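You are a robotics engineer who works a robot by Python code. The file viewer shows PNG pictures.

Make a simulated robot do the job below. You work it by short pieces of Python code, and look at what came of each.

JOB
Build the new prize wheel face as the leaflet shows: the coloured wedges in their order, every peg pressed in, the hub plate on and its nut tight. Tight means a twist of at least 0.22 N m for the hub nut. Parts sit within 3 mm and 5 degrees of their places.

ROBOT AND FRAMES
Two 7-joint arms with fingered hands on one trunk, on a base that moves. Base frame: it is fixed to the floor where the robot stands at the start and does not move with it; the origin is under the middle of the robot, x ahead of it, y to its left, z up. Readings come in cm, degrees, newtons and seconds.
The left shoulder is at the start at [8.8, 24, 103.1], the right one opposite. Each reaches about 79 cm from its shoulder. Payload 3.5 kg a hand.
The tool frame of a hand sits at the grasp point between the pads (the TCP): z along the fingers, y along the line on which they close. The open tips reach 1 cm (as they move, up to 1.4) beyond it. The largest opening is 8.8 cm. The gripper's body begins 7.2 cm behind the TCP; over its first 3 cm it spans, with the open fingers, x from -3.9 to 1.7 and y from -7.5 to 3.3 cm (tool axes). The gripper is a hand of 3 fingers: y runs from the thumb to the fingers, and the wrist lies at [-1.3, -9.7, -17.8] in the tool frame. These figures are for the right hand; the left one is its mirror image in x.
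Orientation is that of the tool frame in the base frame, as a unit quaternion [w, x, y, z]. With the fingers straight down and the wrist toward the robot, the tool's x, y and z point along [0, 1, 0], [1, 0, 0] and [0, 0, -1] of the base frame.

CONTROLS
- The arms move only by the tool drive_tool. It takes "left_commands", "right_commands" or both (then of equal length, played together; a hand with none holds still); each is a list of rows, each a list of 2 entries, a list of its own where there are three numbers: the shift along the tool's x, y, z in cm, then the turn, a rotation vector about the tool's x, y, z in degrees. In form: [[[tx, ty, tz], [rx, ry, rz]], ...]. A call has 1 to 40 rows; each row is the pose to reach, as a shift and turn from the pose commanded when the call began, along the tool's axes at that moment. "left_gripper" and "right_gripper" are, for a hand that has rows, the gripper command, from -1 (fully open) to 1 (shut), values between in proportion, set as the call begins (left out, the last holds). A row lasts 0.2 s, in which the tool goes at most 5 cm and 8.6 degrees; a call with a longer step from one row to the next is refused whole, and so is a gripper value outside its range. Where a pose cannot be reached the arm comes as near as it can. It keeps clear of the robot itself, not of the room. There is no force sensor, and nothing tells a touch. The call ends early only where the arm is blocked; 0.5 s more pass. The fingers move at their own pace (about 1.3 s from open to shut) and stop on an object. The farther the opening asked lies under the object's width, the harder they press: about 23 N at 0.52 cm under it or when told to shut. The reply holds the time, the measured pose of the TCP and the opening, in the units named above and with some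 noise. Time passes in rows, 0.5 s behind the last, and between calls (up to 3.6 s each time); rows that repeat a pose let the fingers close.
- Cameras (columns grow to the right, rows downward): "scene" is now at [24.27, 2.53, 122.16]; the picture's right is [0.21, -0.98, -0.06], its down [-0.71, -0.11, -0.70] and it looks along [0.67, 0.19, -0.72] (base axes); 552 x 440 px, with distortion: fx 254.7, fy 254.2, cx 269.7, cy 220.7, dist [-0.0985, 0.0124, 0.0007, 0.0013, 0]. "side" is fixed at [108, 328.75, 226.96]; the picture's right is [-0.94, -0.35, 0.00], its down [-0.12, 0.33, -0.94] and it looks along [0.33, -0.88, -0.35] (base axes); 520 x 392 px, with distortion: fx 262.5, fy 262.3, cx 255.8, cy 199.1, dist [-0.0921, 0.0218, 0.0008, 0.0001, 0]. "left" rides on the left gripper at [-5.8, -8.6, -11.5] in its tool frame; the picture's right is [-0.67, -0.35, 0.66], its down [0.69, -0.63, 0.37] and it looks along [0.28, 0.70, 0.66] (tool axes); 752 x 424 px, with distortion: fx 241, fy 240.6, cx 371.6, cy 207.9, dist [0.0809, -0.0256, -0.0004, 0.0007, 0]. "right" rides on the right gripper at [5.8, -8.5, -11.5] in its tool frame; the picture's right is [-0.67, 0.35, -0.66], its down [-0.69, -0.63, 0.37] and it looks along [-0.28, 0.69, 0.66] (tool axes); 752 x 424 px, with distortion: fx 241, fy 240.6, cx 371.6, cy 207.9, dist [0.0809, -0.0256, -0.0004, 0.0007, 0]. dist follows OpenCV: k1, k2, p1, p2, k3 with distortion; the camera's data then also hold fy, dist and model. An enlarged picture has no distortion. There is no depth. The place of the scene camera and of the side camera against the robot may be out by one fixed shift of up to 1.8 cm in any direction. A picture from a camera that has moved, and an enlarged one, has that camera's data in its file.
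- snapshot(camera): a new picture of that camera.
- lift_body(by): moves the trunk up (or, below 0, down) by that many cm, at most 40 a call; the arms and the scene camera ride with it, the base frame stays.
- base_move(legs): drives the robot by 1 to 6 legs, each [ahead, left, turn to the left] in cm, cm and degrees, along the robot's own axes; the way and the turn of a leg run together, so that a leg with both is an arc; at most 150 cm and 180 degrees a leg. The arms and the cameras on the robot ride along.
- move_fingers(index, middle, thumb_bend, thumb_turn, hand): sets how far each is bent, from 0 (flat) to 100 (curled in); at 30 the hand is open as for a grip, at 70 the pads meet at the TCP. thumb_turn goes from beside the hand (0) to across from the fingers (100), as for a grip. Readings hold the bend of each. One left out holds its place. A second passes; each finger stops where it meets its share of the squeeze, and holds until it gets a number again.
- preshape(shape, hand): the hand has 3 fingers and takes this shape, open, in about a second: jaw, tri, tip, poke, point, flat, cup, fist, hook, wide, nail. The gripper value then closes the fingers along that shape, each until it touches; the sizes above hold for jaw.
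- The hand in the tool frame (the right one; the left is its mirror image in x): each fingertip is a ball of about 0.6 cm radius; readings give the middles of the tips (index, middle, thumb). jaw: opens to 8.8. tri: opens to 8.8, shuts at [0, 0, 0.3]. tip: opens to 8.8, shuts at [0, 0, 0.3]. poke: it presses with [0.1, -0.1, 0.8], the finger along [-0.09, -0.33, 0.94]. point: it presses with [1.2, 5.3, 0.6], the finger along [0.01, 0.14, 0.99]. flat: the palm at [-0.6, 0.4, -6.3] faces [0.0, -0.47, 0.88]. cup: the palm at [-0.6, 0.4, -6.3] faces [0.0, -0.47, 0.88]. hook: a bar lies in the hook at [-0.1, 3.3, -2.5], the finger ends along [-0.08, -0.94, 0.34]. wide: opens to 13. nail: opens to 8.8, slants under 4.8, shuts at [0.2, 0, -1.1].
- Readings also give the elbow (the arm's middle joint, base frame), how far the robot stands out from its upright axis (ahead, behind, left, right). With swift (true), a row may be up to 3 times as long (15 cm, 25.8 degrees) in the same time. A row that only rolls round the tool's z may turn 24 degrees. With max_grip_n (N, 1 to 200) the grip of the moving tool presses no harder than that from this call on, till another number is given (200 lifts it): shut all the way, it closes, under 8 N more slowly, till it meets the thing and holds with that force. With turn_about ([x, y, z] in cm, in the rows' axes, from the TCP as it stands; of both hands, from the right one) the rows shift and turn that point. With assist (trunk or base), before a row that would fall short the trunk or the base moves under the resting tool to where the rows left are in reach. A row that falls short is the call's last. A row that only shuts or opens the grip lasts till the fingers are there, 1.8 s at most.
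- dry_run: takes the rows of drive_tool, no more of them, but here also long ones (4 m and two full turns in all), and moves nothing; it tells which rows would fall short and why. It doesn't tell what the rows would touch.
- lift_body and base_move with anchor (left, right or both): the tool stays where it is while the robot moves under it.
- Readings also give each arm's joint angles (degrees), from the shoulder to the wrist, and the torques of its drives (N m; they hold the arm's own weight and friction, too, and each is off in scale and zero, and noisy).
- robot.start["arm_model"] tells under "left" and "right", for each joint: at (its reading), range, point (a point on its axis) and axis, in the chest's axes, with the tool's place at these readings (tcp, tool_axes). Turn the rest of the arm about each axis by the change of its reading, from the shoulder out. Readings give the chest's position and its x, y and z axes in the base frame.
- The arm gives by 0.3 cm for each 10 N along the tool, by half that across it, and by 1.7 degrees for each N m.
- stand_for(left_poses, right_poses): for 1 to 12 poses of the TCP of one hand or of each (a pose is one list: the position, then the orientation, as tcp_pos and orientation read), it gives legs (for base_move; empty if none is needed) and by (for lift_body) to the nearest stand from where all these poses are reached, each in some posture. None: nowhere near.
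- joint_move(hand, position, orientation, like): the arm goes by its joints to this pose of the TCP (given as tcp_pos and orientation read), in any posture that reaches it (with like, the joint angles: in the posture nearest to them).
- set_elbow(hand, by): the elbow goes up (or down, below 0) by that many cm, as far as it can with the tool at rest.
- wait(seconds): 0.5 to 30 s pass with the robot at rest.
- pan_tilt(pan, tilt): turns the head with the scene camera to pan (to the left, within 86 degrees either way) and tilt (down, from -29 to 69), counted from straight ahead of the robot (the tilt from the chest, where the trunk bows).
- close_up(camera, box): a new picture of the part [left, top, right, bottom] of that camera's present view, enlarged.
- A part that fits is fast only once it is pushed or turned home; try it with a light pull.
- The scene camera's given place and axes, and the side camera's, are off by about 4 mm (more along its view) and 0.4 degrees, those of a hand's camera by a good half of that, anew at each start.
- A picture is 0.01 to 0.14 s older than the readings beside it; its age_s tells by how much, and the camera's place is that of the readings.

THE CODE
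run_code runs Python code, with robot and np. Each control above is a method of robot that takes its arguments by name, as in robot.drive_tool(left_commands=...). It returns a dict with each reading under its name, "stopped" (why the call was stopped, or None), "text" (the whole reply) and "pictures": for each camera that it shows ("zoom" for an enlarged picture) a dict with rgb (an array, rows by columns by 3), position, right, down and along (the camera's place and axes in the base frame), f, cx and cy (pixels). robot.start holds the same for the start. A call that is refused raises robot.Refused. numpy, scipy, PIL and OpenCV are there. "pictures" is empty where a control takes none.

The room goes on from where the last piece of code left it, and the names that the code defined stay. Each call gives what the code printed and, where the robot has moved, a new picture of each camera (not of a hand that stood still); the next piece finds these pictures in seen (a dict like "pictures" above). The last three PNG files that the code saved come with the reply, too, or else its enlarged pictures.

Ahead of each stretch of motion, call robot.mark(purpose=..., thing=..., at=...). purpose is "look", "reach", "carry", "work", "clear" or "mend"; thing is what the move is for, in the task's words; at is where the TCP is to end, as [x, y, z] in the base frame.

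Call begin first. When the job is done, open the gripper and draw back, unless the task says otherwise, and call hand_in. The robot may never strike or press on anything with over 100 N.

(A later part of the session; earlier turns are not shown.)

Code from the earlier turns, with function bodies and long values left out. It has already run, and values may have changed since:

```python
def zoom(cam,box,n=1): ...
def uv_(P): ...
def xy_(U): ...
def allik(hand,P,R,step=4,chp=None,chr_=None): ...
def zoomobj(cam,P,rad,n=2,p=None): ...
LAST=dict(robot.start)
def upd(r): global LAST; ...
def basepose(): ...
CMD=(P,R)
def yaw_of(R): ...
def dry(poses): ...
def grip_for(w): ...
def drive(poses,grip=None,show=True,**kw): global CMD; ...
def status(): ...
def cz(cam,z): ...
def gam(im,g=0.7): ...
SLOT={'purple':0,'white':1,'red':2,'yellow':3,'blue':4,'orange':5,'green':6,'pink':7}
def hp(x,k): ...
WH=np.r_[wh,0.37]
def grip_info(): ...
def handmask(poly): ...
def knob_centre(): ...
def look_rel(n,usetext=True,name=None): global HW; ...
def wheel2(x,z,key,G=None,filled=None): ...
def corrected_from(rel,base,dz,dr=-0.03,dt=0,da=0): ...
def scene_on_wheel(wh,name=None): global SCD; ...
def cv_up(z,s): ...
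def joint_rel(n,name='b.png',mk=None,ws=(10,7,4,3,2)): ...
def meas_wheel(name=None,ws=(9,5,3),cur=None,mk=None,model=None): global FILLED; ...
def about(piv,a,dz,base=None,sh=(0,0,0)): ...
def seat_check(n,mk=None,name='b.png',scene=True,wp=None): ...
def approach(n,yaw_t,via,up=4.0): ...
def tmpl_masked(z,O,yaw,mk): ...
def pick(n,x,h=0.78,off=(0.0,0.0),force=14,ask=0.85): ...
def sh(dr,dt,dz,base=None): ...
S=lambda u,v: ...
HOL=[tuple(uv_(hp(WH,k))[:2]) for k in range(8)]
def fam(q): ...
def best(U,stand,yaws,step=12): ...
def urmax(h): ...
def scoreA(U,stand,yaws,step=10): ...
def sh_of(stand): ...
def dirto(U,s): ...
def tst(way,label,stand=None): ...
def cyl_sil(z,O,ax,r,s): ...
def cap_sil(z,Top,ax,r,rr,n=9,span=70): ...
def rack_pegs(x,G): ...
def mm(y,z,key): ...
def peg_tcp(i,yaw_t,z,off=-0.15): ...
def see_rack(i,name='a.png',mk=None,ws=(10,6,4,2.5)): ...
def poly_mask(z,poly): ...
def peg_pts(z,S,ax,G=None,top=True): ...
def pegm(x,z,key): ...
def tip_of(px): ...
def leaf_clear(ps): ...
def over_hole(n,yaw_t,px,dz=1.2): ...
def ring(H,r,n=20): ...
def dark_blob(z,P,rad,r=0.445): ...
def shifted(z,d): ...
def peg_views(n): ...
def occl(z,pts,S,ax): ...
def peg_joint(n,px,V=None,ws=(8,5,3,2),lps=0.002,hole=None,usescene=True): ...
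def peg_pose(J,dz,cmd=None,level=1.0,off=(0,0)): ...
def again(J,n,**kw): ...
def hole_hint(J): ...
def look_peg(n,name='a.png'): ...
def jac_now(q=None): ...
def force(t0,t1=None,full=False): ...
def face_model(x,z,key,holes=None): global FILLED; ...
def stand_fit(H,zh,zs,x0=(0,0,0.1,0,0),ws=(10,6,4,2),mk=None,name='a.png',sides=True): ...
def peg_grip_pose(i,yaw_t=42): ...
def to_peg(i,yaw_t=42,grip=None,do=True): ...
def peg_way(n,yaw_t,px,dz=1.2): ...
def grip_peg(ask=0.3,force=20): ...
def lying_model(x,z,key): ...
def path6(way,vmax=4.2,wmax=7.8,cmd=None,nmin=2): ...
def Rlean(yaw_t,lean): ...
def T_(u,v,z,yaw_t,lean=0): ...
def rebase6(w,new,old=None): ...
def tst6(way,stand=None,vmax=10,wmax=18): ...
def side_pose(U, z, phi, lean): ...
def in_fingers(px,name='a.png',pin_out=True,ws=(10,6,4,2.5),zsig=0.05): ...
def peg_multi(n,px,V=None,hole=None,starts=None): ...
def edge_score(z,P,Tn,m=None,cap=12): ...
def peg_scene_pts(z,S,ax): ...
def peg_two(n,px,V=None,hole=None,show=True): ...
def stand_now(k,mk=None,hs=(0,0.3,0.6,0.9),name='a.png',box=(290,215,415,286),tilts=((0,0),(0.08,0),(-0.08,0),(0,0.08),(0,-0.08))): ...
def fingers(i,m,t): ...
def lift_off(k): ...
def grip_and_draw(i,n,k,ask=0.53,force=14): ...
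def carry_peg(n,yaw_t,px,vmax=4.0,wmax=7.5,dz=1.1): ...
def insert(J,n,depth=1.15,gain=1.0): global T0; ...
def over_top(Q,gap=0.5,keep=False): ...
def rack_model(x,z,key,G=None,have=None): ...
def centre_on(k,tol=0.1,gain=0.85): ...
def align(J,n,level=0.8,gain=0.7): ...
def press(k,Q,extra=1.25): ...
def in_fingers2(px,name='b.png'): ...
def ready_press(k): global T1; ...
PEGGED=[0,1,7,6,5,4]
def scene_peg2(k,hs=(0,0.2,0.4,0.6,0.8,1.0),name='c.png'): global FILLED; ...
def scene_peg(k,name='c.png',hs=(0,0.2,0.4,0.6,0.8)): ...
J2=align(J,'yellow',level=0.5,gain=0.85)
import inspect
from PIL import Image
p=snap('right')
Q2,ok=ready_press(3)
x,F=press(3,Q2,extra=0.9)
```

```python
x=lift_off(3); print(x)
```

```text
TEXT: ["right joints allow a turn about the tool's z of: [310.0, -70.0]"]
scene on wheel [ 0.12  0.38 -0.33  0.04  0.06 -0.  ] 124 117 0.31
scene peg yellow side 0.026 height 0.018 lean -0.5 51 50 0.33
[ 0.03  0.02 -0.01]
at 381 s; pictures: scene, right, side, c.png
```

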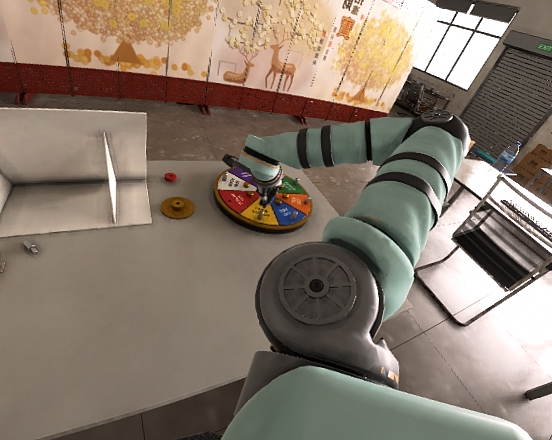

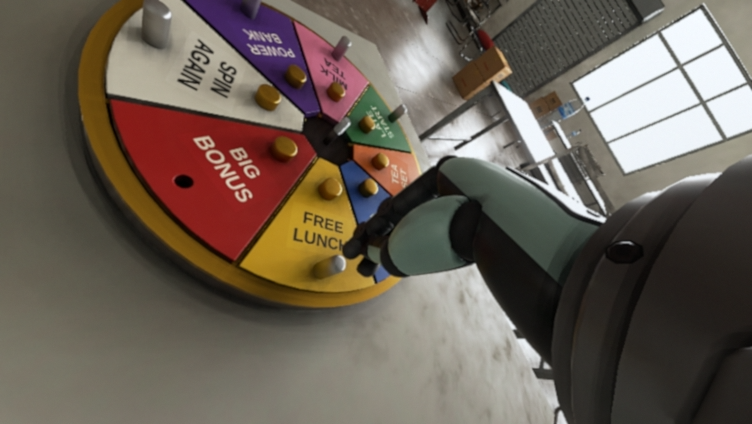

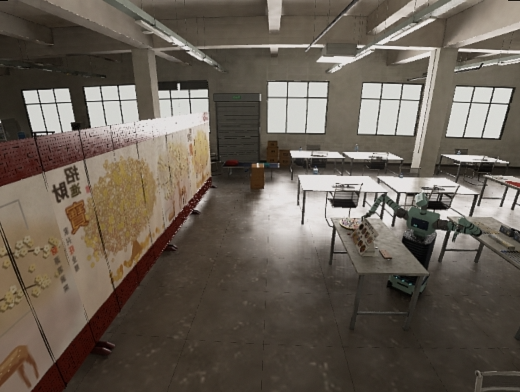

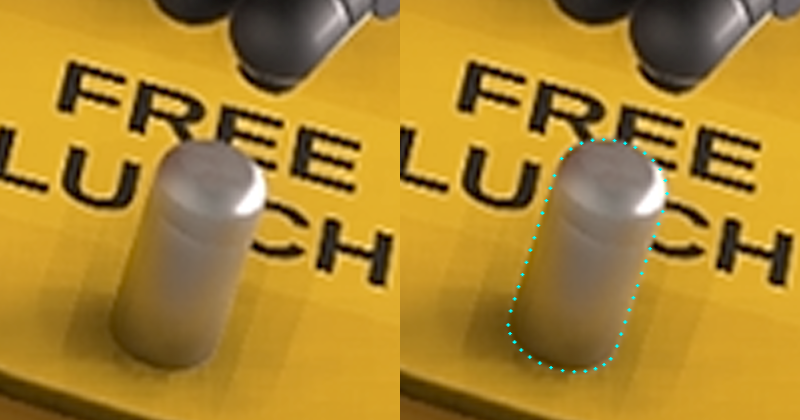

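```python
status()
print('base',basepose(),'cmd uv',uv_(CMD[0]),'yaw_t',yaw_of(CMD[1])-18)
am=robot.start['arm_model']['right']
print(type(am), am.keys() if hasattr(am,'keys') else len(am))
print(am)
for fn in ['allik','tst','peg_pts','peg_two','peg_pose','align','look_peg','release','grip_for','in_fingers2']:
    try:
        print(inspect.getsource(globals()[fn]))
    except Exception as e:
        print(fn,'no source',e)
Image.fromarray(p['rgb'][:50,:50]).save('r.png')
```

```text
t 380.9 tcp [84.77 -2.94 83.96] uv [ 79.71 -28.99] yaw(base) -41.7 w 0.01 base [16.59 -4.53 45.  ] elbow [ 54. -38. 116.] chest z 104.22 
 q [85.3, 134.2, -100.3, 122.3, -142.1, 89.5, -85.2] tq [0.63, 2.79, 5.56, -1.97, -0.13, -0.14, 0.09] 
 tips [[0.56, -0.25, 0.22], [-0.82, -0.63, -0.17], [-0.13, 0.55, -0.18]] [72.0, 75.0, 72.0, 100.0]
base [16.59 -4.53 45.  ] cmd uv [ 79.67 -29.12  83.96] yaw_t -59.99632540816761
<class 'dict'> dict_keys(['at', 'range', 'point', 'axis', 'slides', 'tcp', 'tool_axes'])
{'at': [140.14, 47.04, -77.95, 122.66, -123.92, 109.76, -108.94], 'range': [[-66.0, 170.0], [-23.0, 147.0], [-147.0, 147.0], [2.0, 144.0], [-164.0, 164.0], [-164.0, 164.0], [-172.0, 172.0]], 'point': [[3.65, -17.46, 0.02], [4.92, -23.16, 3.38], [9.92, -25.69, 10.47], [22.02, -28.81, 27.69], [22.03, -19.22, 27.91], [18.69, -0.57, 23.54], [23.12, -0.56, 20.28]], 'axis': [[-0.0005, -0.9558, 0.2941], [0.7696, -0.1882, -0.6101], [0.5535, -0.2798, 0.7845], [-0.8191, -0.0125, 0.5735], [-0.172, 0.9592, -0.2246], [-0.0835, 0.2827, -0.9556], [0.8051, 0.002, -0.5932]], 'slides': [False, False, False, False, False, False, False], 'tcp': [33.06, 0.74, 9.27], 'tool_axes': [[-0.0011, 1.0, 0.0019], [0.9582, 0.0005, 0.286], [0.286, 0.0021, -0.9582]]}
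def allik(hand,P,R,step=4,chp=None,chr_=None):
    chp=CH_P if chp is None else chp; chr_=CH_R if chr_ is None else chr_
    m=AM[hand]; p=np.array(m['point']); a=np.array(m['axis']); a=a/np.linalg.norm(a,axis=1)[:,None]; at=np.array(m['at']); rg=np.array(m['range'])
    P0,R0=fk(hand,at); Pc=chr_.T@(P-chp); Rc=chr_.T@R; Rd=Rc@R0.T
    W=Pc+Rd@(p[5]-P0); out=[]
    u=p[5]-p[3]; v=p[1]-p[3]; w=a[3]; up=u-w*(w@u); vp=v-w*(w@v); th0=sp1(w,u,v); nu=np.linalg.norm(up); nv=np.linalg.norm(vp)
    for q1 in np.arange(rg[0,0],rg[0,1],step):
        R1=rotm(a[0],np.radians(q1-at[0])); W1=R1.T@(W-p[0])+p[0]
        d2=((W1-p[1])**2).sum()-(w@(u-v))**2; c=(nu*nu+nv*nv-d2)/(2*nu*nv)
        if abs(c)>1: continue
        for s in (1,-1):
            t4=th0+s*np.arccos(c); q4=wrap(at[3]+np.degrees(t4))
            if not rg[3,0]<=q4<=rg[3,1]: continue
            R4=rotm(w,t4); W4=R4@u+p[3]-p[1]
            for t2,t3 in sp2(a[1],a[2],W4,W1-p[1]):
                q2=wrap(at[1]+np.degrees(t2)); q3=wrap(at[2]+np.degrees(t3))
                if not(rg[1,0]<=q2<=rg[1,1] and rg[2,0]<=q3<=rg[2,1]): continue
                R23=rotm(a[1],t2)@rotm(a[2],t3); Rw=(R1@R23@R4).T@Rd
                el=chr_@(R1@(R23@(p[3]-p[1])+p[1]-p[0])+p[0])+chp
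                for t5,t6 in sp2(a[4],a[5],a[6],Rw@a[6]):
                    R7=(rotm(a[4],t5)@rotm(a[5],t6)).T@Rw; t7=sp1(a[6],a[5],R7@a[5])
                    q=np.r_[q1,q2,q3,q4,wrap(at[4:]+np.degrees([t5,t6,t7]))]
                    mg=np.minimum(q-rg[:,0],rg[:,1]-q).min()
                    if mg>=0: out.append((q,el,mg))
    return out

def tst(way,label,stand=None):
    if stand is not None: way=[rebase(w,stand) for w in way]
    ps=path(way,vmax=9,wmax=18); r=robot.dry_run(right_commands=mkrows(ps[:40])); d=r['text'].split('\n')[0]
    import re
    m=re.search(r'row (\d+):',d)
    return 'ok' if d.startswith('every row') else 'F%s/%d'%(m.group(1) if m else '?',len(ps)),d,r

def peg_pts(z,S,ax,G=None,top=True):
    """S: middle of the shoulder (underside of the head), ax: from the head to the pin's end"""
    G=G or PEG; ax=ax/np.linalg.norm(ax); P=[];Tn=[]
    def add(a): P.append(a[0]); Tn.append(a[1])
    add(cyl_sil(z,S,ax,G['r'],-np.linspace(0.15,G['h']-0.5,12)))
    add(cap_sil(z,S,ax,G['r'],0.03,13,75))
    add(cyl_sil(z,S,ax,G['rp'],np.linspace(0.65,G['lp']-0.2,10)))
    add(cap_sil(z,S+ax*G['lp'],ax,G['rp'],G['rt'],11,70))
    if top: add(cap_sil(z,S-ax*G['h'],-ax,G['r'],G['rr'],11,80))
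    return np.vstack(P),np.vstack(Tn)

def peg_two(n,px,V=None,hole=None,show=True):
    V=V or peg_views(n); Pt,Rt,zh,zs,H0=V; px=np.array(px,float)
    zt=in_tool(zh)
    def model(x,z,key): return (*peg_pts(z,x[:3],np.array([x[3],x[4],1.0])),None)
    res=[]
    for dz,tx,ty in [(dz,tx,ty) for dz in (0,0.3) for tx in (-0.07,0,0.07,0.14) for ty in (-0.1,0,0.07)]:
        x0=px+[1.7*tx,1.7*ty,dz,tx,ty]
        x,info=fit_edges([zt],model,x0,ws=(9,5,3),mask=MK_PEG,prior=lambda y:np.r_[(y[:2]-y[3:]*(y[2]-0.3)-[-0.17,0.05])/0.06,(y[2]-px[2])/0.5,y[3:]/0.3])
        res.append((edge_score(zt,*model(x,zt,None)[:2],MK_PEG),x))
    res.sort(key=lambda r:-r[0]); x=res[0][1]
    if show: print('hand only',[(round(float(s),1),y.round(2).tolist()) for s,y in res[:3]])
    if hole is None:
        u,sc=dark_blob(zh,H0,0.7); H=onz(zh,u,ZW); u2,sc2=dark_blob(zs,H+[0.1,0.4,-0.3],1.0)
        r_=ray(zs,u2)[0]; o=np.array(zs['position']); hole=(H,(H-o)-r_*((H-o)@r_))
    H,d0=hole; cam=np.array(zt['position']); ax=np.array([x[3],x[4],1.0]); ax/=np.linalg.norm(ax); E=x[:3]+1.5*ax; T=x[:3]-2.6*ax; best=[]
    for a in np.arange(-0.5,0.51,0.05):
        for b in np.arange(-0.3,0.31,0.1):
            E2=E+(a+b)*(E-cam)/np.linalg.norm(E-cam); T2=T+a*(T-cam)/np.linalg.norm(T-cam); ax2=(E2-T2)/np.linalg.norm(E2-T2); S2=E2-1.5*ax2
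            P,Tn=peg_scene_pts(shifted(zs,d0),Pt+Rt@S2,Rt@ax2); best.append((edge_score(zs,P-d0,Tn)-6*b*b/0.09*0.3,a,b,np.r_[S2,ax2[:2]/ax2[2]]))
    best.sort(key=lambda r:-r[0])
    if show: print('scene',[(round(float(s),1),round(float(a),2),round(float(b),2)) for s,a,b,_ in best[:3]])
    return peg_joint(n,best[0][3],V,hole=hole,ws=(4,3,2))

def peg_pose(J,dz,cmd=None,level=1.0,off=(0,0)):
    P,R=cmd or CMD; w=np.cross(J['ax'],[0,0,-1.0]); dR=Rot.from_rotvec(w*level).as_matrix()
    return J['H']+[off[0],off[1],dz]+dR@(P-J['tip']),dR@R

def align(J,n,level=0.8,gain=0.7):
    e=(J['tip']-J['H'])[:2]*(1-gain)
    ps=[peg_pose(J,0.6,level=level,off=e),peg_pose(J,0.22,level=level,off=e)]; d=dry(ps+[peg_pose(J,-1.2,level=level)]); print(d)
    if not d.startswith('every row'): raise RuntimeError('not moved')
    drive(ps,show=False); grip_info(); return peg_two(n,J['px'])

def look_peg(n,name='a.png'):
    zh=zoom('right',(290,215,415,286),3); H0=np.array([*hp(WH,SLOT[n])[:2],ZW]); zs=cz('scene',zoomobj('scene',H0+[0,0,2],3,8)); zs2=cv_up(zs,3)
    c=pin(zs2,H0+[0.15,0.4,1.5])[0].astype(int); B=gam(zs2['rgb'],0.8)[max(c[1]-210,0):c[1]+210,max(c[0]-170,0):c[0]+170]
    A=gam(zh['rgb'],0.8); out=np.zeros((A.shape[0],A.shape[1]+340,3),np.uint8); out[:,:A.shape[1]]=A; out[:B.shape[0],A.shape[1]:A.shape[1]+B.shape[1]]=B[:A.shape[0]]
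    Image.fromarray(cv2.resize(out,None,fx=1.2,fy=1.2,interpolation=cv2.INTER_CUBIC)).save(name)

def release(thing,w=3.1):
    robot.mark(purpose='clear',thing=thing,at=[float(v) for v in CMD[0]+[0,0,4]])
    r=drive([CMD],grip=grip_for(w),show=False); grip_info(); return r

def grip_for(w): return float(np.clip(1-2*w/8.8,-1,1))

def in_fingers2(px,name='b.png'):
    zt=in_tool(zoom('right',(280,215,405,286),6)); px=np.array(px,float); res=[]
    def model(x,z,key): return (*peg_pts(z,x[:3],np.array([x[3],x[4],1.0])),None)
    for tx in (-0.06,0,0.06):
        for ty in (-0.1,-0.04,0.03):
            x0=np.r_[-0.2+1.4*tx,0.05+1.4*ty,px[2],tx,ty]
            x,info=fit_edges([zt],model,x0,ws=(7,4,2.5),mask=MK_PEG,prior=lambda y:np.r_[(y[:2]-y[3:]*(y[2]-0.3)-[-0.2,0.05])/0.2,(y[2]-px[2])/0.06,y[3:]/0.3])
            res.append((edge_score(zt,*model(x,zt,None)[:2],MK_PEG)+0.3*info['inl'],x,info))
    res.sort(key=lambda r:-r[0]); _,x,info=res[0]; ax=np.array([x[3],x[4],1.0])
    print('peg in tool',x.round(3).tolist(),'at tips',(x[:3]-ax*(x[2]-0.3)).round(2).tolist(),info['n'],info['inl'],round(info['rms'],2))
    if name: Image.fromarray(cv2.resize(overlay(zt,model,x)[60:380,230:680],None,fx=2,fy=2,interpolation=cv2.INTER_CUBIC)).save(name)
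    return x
at 381 s; pictures: r.png
```

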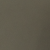

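```python
PK=np.array([81.0,23.4]); RED=np.array(HOL['red'][:2]); print(RED)
def qs(w,stand=None):
    if stand is not None: w=rebase6(w,stand)
    s=allik('right',w[0],w[1],step=4); s=[a for a in s if a[0][2]<0]
    if not s: return None
    fam={}
    for q,el,mg in s:
        k=int(q[5]>0)
        if k not in fam or mg>fam[k][2]: fam[k]=(q,el,mg)
    return fam
for stand in [None,(16.6,2,45)]:
    print('stand',stand)
    for lean in (0,10,15,20):
        f=qs(T_(*PK,77.1,-55,lean),stand); print(' pick',lean,None if f is None else {k:(v[0].round().tolist(),round(v[2])) for k,v in f.items()})
    for phi in (-80,-60,-40,-20,0,20):
        f=qs(side_pose(RED,81.3,phi,15),stand); print(' side',phi,None if f is None else {k:(v[0].round().tolist(),round(v[2])) for k,v in f.items()})
Image.fromarray(p['rgb'][:50,:50]).save('r.png')
```

```text
Traceback (most recent call last):
  File "code226", line 2, in <module>
    PK=np.array([81.0,23.4]); RED=np.array(HOL['red'][:2]); print(RED)
                                           ~~~^^^^^^^
TypeError: list indices must be integers or slices, not str
at 381 s; pictures: none, as the robot has not moved
```

```python
print(HOL,SLOT)
PK=np.array([81.0,23.4]); RED=uv_(np.r_[hp(WH,2)[:2],0])[:2]; print(RED)
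def qs(w,stand=None):
    if stand is not None: w=rebase6(w,stand)
    s=allik('right',w[0],w[1],step=4); s=[a for a in s if a[0][2]<0]
    if not s: return None
    fam={}
    for q,el,mg in s:
        k=int(q[5]>0)
        if k not in fam or mg>fam[k][2]: fam[k]=(q,el,mg)
    return fam
for stand in [None,(16.6,2,45)]:
    print('stand',stand)
    for lean in (0,10,15,20):
        f=qs(T_(*PK,77.1,-55,lean),stand); print(' pick',lean,None if f is None else {k:(v[0].round().tolist(),round(v[2])) for k,v in f.items()})
    for phi in (-80,-60,-40,-20,0,20):
        f=qs(side_pose(RED,81.3,phi,15),stand); print(' side',phi,None if f is None else {k:(v[0].round().tolist(),round(v[2])) for k,v in f.items()})
Image.fromarray(p['rgb'][:50,:50]).save('r.png')
```

```text
[(np.float64(104.1168743934532), np.float64(-32.86993954368401)), (np.float64(97.94310523340994), np.float64(-24.58953580403561)), (np.float64(87.72246155959513), np.float64(-23.099920207314746)), (np.float64(79.44205781994673), np.float64(-29.27368936735802)), (np.float64(77.95244222322587), np.float64(-39.49433304117283)), (np.float64(84.12621138326915), np.float64(-47.774736780821236)), (np.float64(94.34685505708397), np.float64(-49.264352377542096)), (np.float64(102.62725879673235), np.float64(-43.090583217498825))] {'purple': 0, 'white': 1, 'red': 2, 'yellow': 3, 'blue': 4, 'orange': 5, 'green': 6, 'pink': 7}
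[ 87.72 -23.1 ]
stand None
 pick 0 None
 pick 10 None
 pick 15 None
 pick 20 None
 side -80 None
 side -60 None
 side -40 None
 side -20 None
 side 0 None
 side 20 None
stand (16.6, 2, 45)
 pick 0 None
 pick 10 None
 pick 15 None
 pick 20 None
 side -80 None
 side -60 None
 side -40 None
 side -20 None
 side 0 None
 side 20 None
at 381 s; pictures: r.png
```

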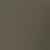

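```python
CH_P=np.array(LAST['chest position']); CH_R=np.array(LAST['chest axes']).T
print(qs(CMD))
for stand in [None,(16.6,2,45),(16.6,-20,45)]:
    print('stand',stand)
    for lean in (0,10,15,20):
        f=qs(T_(*PK,77.1,-55,lean),stand); print(' pick',lean,None if f is None else {k:(v[0].round().astype(int).tolist(),round(v[2])) for k,v in f.items()})
    for phi in (-80,-60,-40,-20,0,20):
        f=qs(side_pose(RED,81.3,phi,15),stand); print(' side',phi,None if f is None else {k:(v[0].round().astype(int).tolist(),round(v[2])) for k,v in f.items()})
```

```text
{0: (array([ 70.  , 133.26, -89.34, 122.2 ,  91.82, -82.84, 147.92]), array([ 63.7 , -17.33, 118.01]), np.float64(13.737235518996044)), 1: (array([  70.  ,  133.26,  -89.34,  122.2 , -135.81,   82.85,  -79.7 ]), array([ 63.7 , -17.33, 118.01]), np.float64(13.737235518996044))}
stand None
 pick 0 {1: ([106, 35, -111, 51, -125, 111, -80], 36), 0: ([114, 29, -134, 51, 142, -98, 164], 8)}
 pick 10 {0: ([102, 25, -109, 27, 137, -123, 160], 12), 1: ([102, 25, -109, 27, -128, 123, -105], 25)}
 pick 15 None
 pick 20 None
 side -80 {1: ([86, 62, -130, 41, -146, 158, -23], 6)}
 side -60 {0: ([94, 73, -130, 71, 141, -140, -70], 17), 1: ([94, 73, -130, 71, -148, 140, 2], 16)}
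 side -40 {0: ([90, 83, -120, 93, 118, -142, -67], 22), 1: ([102, 78, -139, 92, -155, 128, 16], 8)}
 side -20 {0: ([86, 92, -118, 109, 92, -136, -73], 28), 1: ([50, 93, -74, 109, 150, 150, -15], 14)}
 side 0 {0: ([-10, 77, -5, 117, 40, -129, -117], 27), 1: ([-10, 77, -5, 117, 127, 129, -30], 27)}
 side 20 {0: ([-34, 98, -3, 119, 22, -101, -108], 25), 1: ([-34, 98, -3, 119, 140, 101, 10], 24)}
stand (16.6, 2, 45)
 pick 0 {0: ([82, 49, -65, 73, 116, -148, -162], 10), 1: ([106, 50, -109, 73, -130, 111, -71], 34)}
 pick 10 {0: ([114, 40, -131, 61, 142, -103, 162], 10), 1: ([106, 44, -112, 61, -124, 116, -87], 35)}
 pick 15 {0: ([110, 38, -126, 53, 145, -112, 160], 12), 1: ([106, 41, -115, 53, -120, 119, -96], 32)}
 pick 20 {1: ([102, 38, -108, 44, -130, 129, -109], 34), 0: ([106, 36, -121, 44, 148, -121, 158], 14)}
 side -80 {0: ([82, 71, -125, 45, 156, -149, -75], 8), 1: ([82, 71, -125, 45, -145, 149, -16], 15)}
 side -60 {0: ([86, 83, -120, 75, 130, -139, -73], 25), 1: ([90, 81, -127, 75, -150, 134, 4], 14)}
 side -40 {0: ([82, 92, -115, 95, 106, -135, -74], 29), 1: ([42, 92, -64, 95, 156, 157, -21], 7)}
 side -20 {0: ([74, 101, -111, 110, 78, -126, -81], 34), 1: ([-2, 88, -17, 108, 139, 144, -24], 20)}
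 side 0 {0: ([-26, 101, -11, 115, 46, -113, -98], 29), 1: ([-26, 101, -11, 115, 152, 113, 9], 12)}
 side 20 {0: ([-34, 118, -26, 116, 22, -95, -81], 28), 1: ([62, 114, -118, 118, 137, 93, 34], 26)}
stand (16.6, -20, 45)
 pick 0 None
 pick 10 None
 pick 15 None
 pick 20 None
 side -80 None
 side -60 {1: ([98, 45, -141, 47, -135, 150, -13], 6)}
 side -40 {0: ([102, 56, -132, 75, 140, -142, -67], 15), 1: ([102, 56, -132, 75, -150, 142, 3], 14)}
 side -20 {0: ([102, 65, -129, 95, 118, -140, -66], 18), 1: ([110, 59, -143, 95, -151, 125, 20], 4)}
 side 0 {0: ([94, 77, -120, 111, 92, -142, -70], 22), 1: ([82, 80, -104, 111, 147, 151, -15], 13)}
 side 20 {0: ([10, 66, -17, 119, 22, -121, -139], 25), 1: ([10, 66, -17, 119, 119, 121, -42], 25)}
at 381 s; pictures: none, as the robot has not moved
```

```python
for stand in [None,(16.6,-2,45),(16.6,0,45)]:
    for lean in (10,12,15):
        w1=[T_(78,-20,86,-58),T_(75.5,2,85,-55,3),T_(79,20,82,-55,lean),T_(*PK,79.3,-55,lean),T_(*PK,77.1,-55,lean)]
        print(stand,lean,'pick',tst6(w1,stand))
        if lean==12:
            for phi in (-50,-45,-40,-35,-30):
                for l2 in (15,20):
                    w2=w1+[T_(79,21,80,-55,lean),T_(76,0,84,-85,-20),side_pose([83,-17],85,phi,35),side_pose(RED,83,phi,l2),side_pose(RED,81.2,phi,l2)]
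                    print('    ',phi,l2,tst6(w2,stand,vmax=14,wmax=22))
```

```text
None 10 pick ok
None 12 pick ok
     -50 15 ok
     -50 20 ok
     -45 15 ok
     -45 20 ok
     -40 15 ok
     -40 20 ok
     -35 15 ok
     -35 20 ok
     -30 15 ok
     -30 20 ok
None 15 pick F7/7 the arm is stretched; short by 1.0 cm and 0.0 degrees; the las
(16.6, -2, 45) 10 pick ok
(16.6, -2, 45) 12 pick ok
     -50 15 ok
     -50 20 ok
     -45 15 ok
     -45 20 ok
     -40 15 ok
     -40 20 ok
     -35 15 ok
     -35 20 ok
     -30 15 F10/11  joint 3, 5 at its end (1 is at the shoulder); short by 0.8 cm
     -30 20 ok
(16.6, -2, 45) 15 pick ok
(16.6, 0, 45) 10 pick ok
(16.6, 0, 45) 12 pick ok
     -50 15 ok
     -50 20 ok
     -45 15 ok
     -45 20 ok
     -40 15 ok
     -40 20 ok
     -35 15 ok
     -35 20 ok
     -30 15 F10/11  joint 3, 5 at its end (1 is at the shoulder); short by 3.9 cm
     -30 20 F10/11  joint 3, 5 at its end (1 is at the shoulder); short by 2.2 cm
(16.6, 0, 45) 15 pick ok
at 381 s; pictures: scene, side
```

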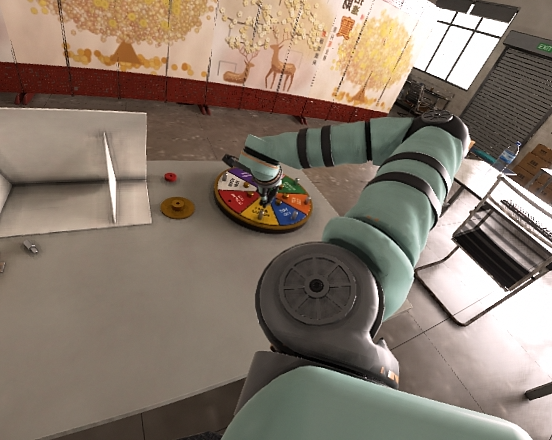

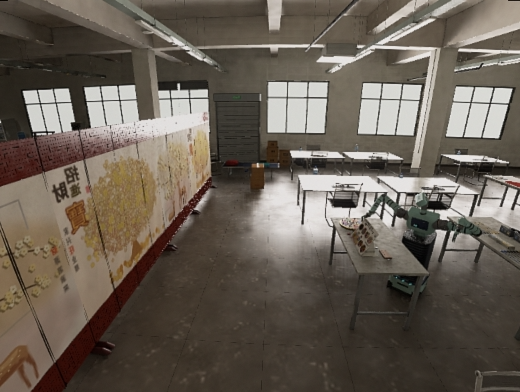

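```python
LEAN=11
way=[T_(78.6,-22,85.0,-59,1),T_(77.5,2,84.5,-56,5),T_(79.6,19.5,82,-55,10),T_(*PK,79.4,-55,LEAN)]
ps=path6(way); print(len(ps),leaf_clear(ps)); d=dry(ps+[T_(*PK,77.1,-55,LEAN)]); print(d)
assert d.startswith('every row')
robot.mark(purpose='mend',thing='peg',at=[float(v) for v in ps[-1][0]])
r=drive(ps,grip=grip_for(2.8),max_grip_n=14)
zh=cz('right',zoom('right',(260,200,420,300),4)); Image.fromarray(gam(zh['rgb'],0.8)).save('a.png')
zs=cz('scene',zoomobj('scene',np.array([*xy_(PK),77.5]),4,8)); Image.fromarray(gam(cv_up(zs,2)['rgb'],0.8)).save('b.png')
```

```text
14 {'tcp': 1.5, 'cam': -0.1, 'wrist': 3.8, 'body': 0.1}
every row is in reach
TEXT: ["right joints allow a turn about the tool's z of: [0.0, -110.0]"]
meas-cmd [-0.25  0.14 -0.06] [-0.15 -0.05 -0.12]
t 384.7 tcp [69.55 47.43 79.34] uv [80.8  23.62] yaw(base) -37.1 w 1.28 base [16.59 -4.53 45.  ] elbow [ 64.   8. 104.] chest z 104.09 
 q [104.2, 28.9, -104.6, 33.1, -135.0, 128.8, -107.2] tq [19.71, 2.54, 2.84, -3.37, -0.22, -0.18, 0.11] 
 tips [[0.51, -0.19, -0.36], [-0.91, -0.12, -0.72], [-0.17, 0.58, -0.53]] [75.0, 76.0, 80.0, 100.0]
at 387 s; pictures: scene, right, side, a.png, b.png
```

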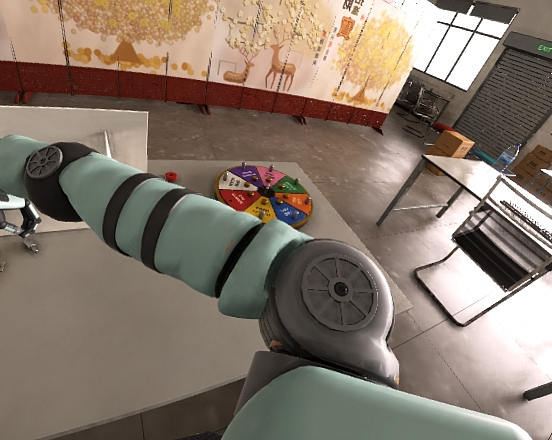

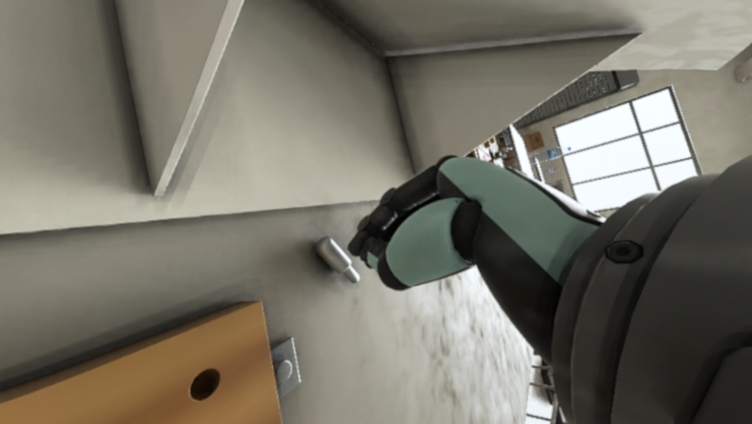

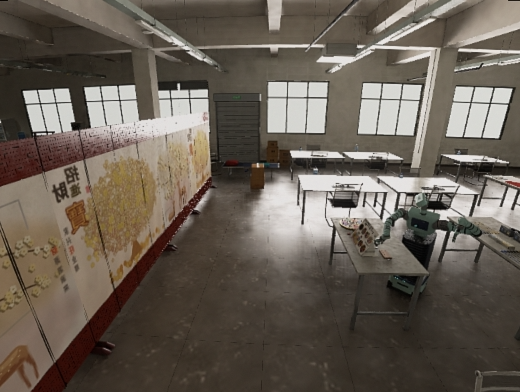

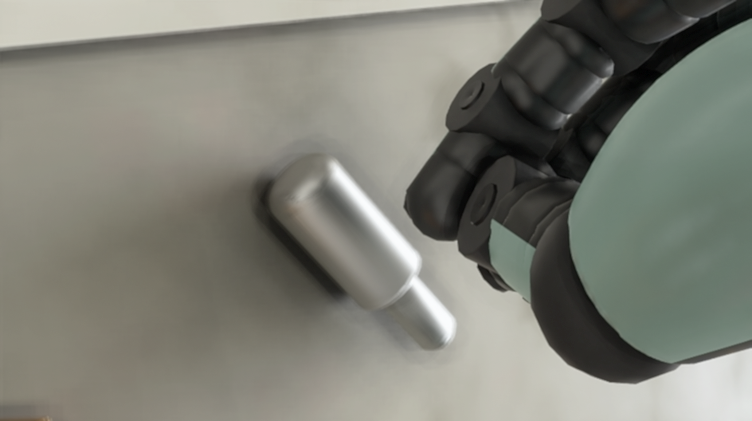

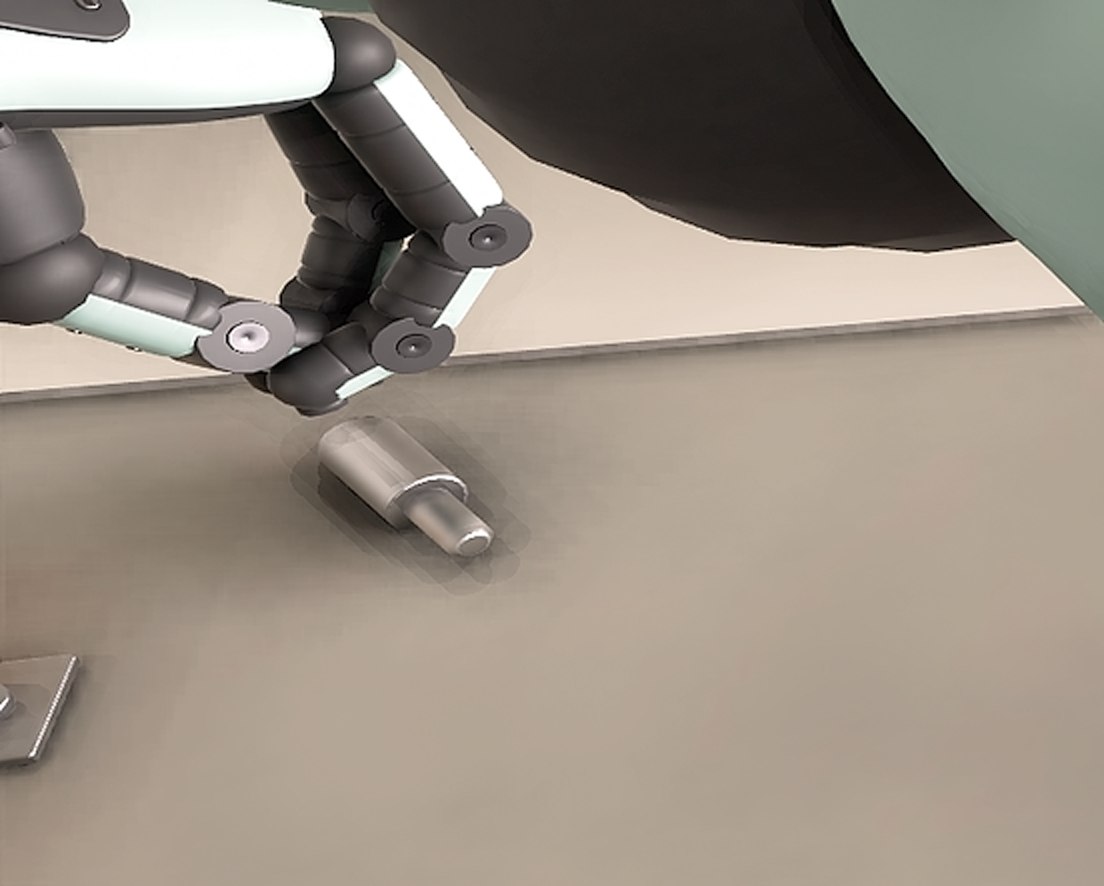

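```python
robot.mark(purpose='mend',thing='peg',at=[float(v) for v in CMD[0]])
r=upd(robot.move_fingers(index=58,middle=58,hand='right')); grip_info(); print(r['stopped'])
zs=cz('scene',zoomobj('scene',np.array([*xy_(PK),79.5]),4,8)); Image.fromarray(gam(cv_up(zs,2)['rgb'],0.8)).save('b.png')
```

```text
z 79.28 cmd 79.4 w 0.0 [[0.39, -0.32, -0.44], [-0.9, -0.24, -0.71], [-0.16, 0.55, -0.5]] [75.0, 76.0, 79.0, 100.0]
None
at 389 s; pictures: scene, right, side, b.png
```

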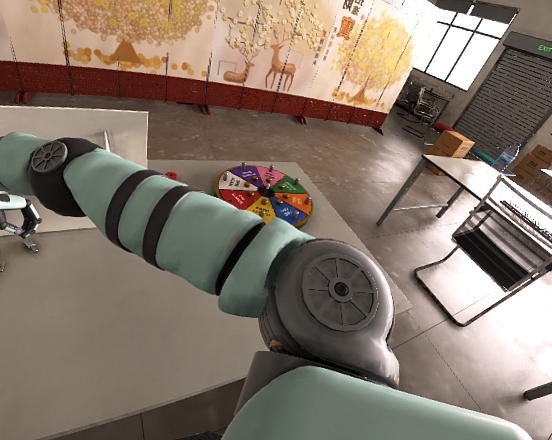

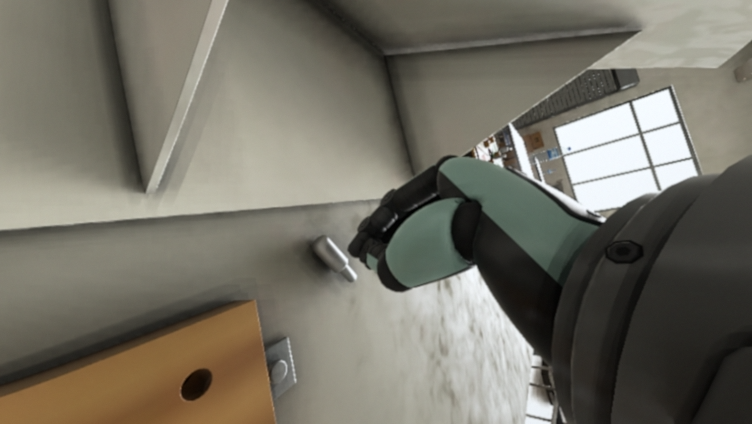

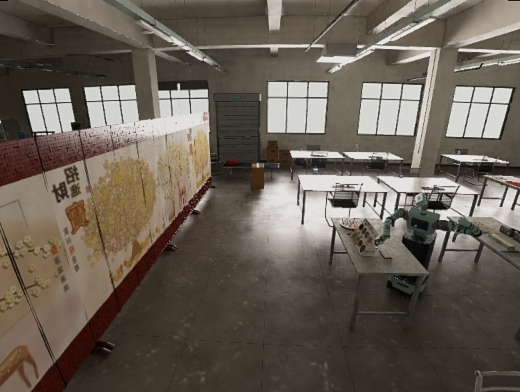

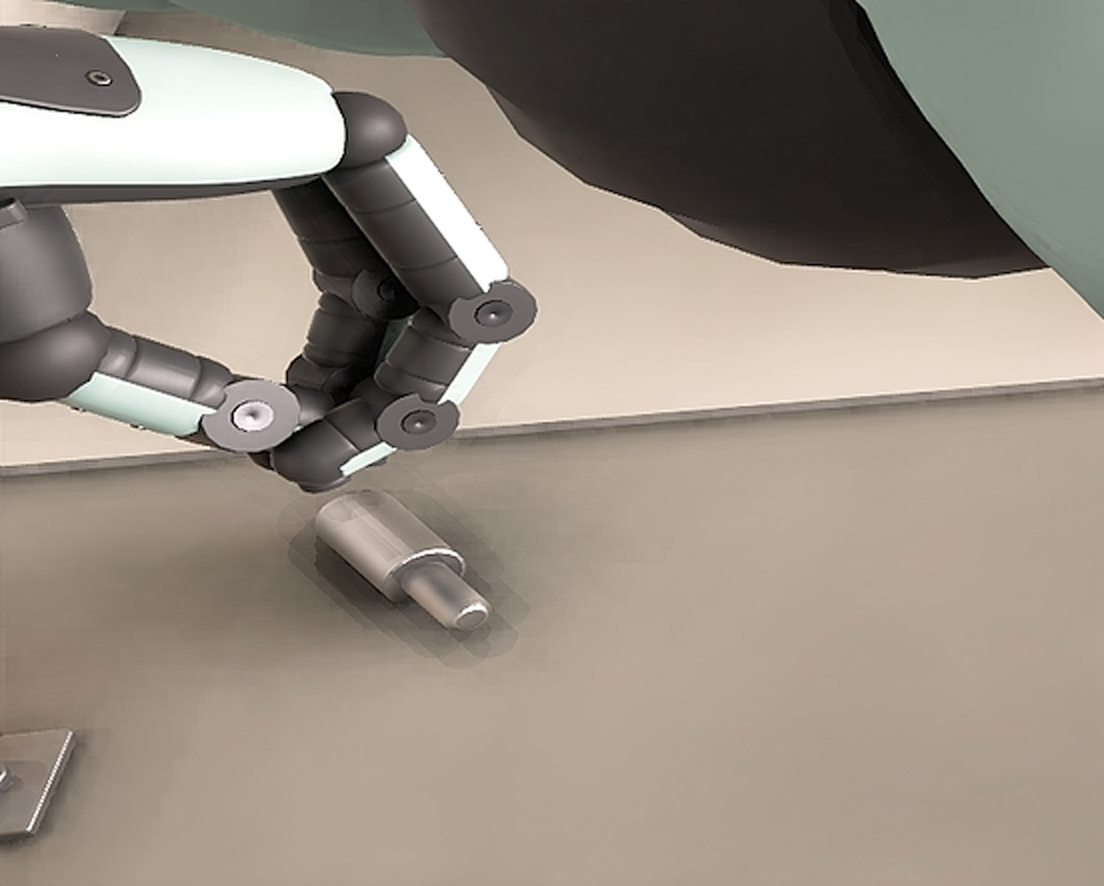

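```python
r=upd(robot.move_fingers(thumb_bend=95,hand='right')); grip_info(); print(r['stopped'])
zs=cz('scene',zoomobj('scene',np.array([*xy_(PK),79.5]),4,8)); Image.fromarray(gam(cv_up(zs,2)['rgb'],0.8)).save('b.png')
```

```text
z 79.27 cmd 79.4 w 0.0 [[0.49, -0.02, -0.39], [-0.85, 0.15, -0.76], [0.06, 1.15, -0.53]] [74.0, 75.0, 80.0, 100.0]
None
at 390 s; pictures: scene, side, b.png
```

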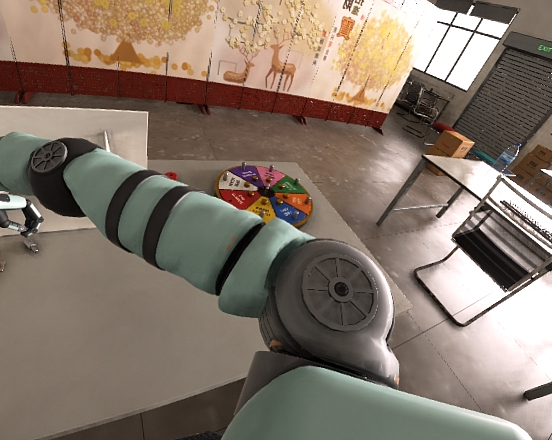

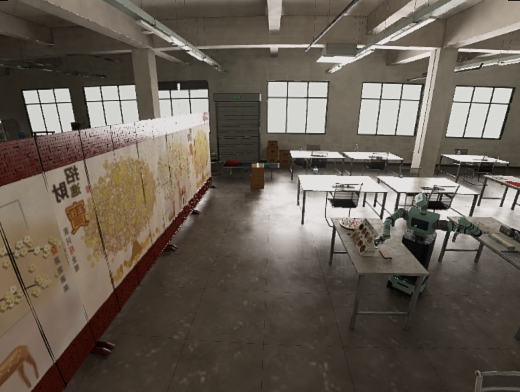

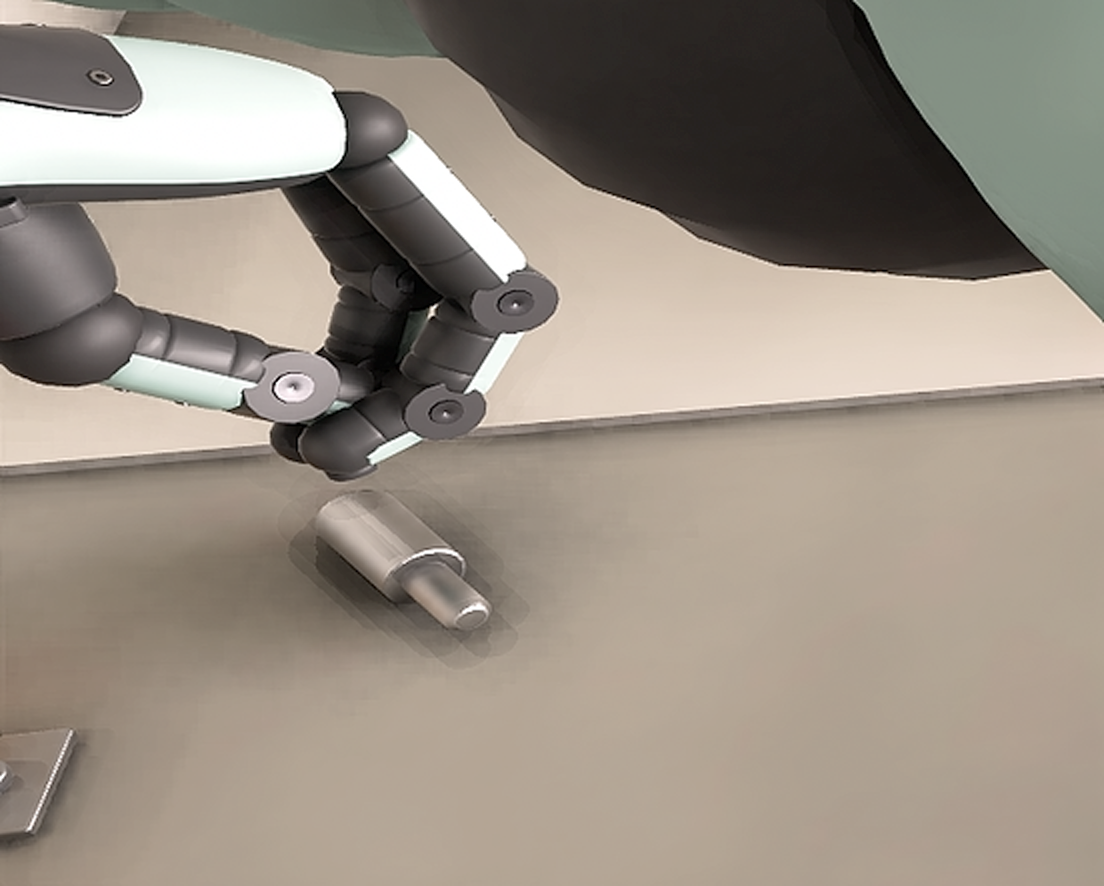

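```python
r=upd(robot.move_fingers(index=48,middle=48,hand='right')); grip_info(); print(r['stopped'])
zs=cz('scene',zoomobj('scene',np.array([*xy_(PK),79.5]),4,8)); Image.fromarray(gam(cv_up(zs,2)['rgb'],0.8)).save('b.png')
zh=cz('right',zoom('right',(310,200,450,290),4)); Image.fromarray(gam(zh['rgb'],0.6)).save('a.png')
```

```text
z 79.27 cmd 79.4 w 0.0 [[0.5, 0.2, -0.36], [-0.93, 0.23, -0.69], [0.07, 1.33, -0.57]] [74.0, 75.0, 84.0, 100.0]
None
at 391 s; pictures: scene, side, b.png, a.png
```

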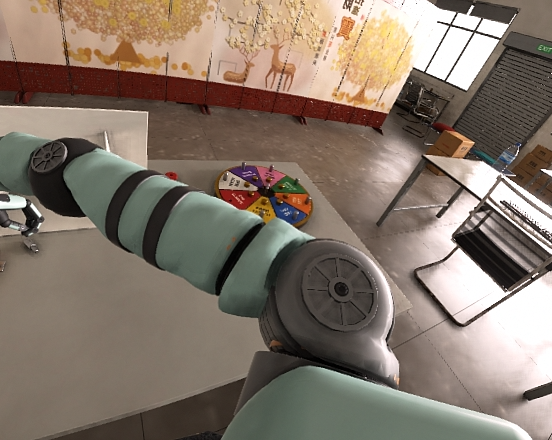

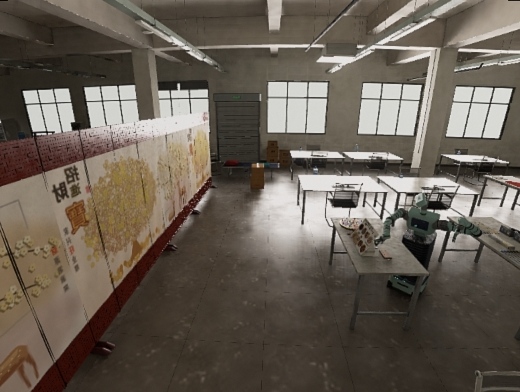

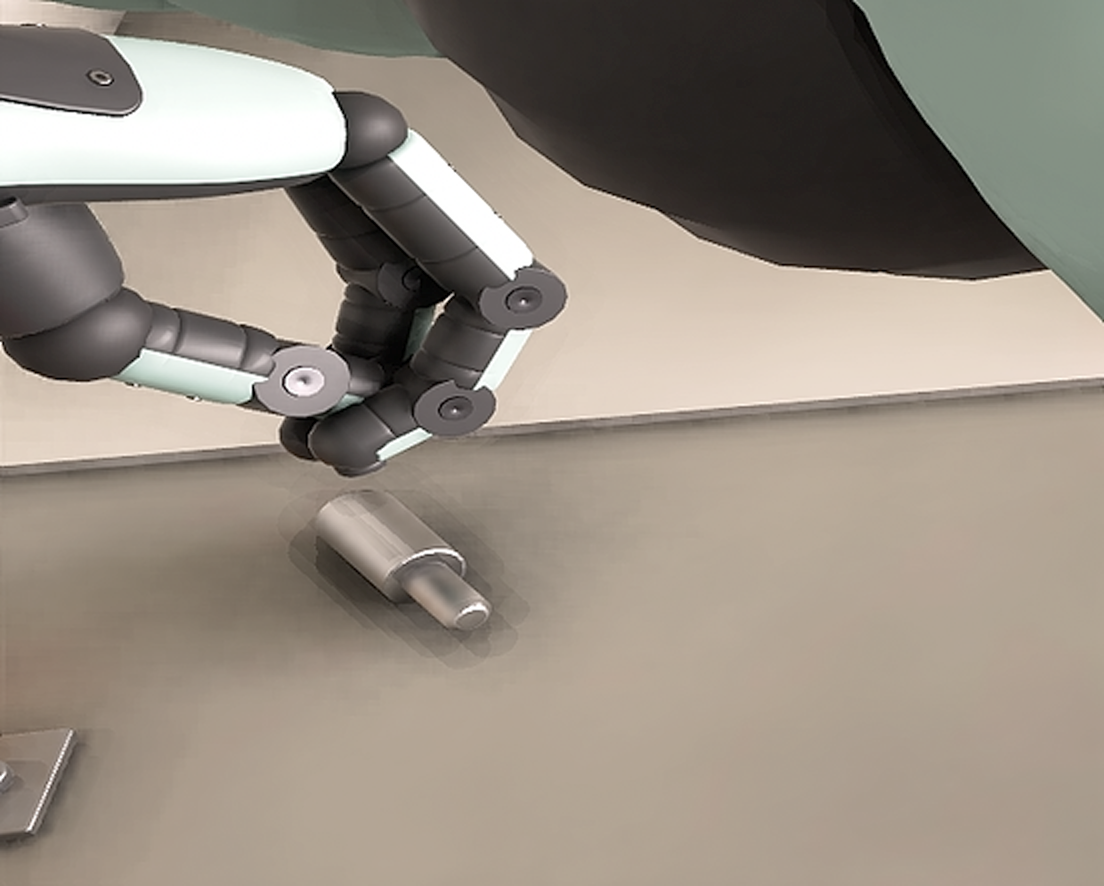

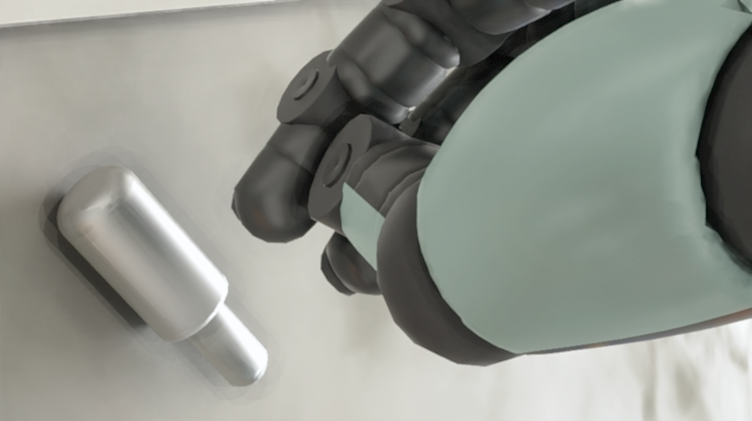

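```python
r=drive([CMD],grip=grip_for(5.0),max_grip_n=200,show=False); grip_info()
zs=cz('scene',zoomobj('scene',np.array([*xy_(PK),79.5]),4,8)); Image.fromarray(gam(cv_up(zs,2)['rgb'],0.8)).save('b.png')
```

```text
TEXT: ["right joints allow a turn about the tool's z of: [0.0, -110.0]"]
z 79.27 cmd 79.4 w 1.59 [[0.47, -0.05, -0.48], [-0.96, 0.16, -0.8], [-0.03, 0.63, -0.57]] [75.0, 75.0, 81.0, 100.0]
at 398 s; pictures: scene, right, side, b.png
```

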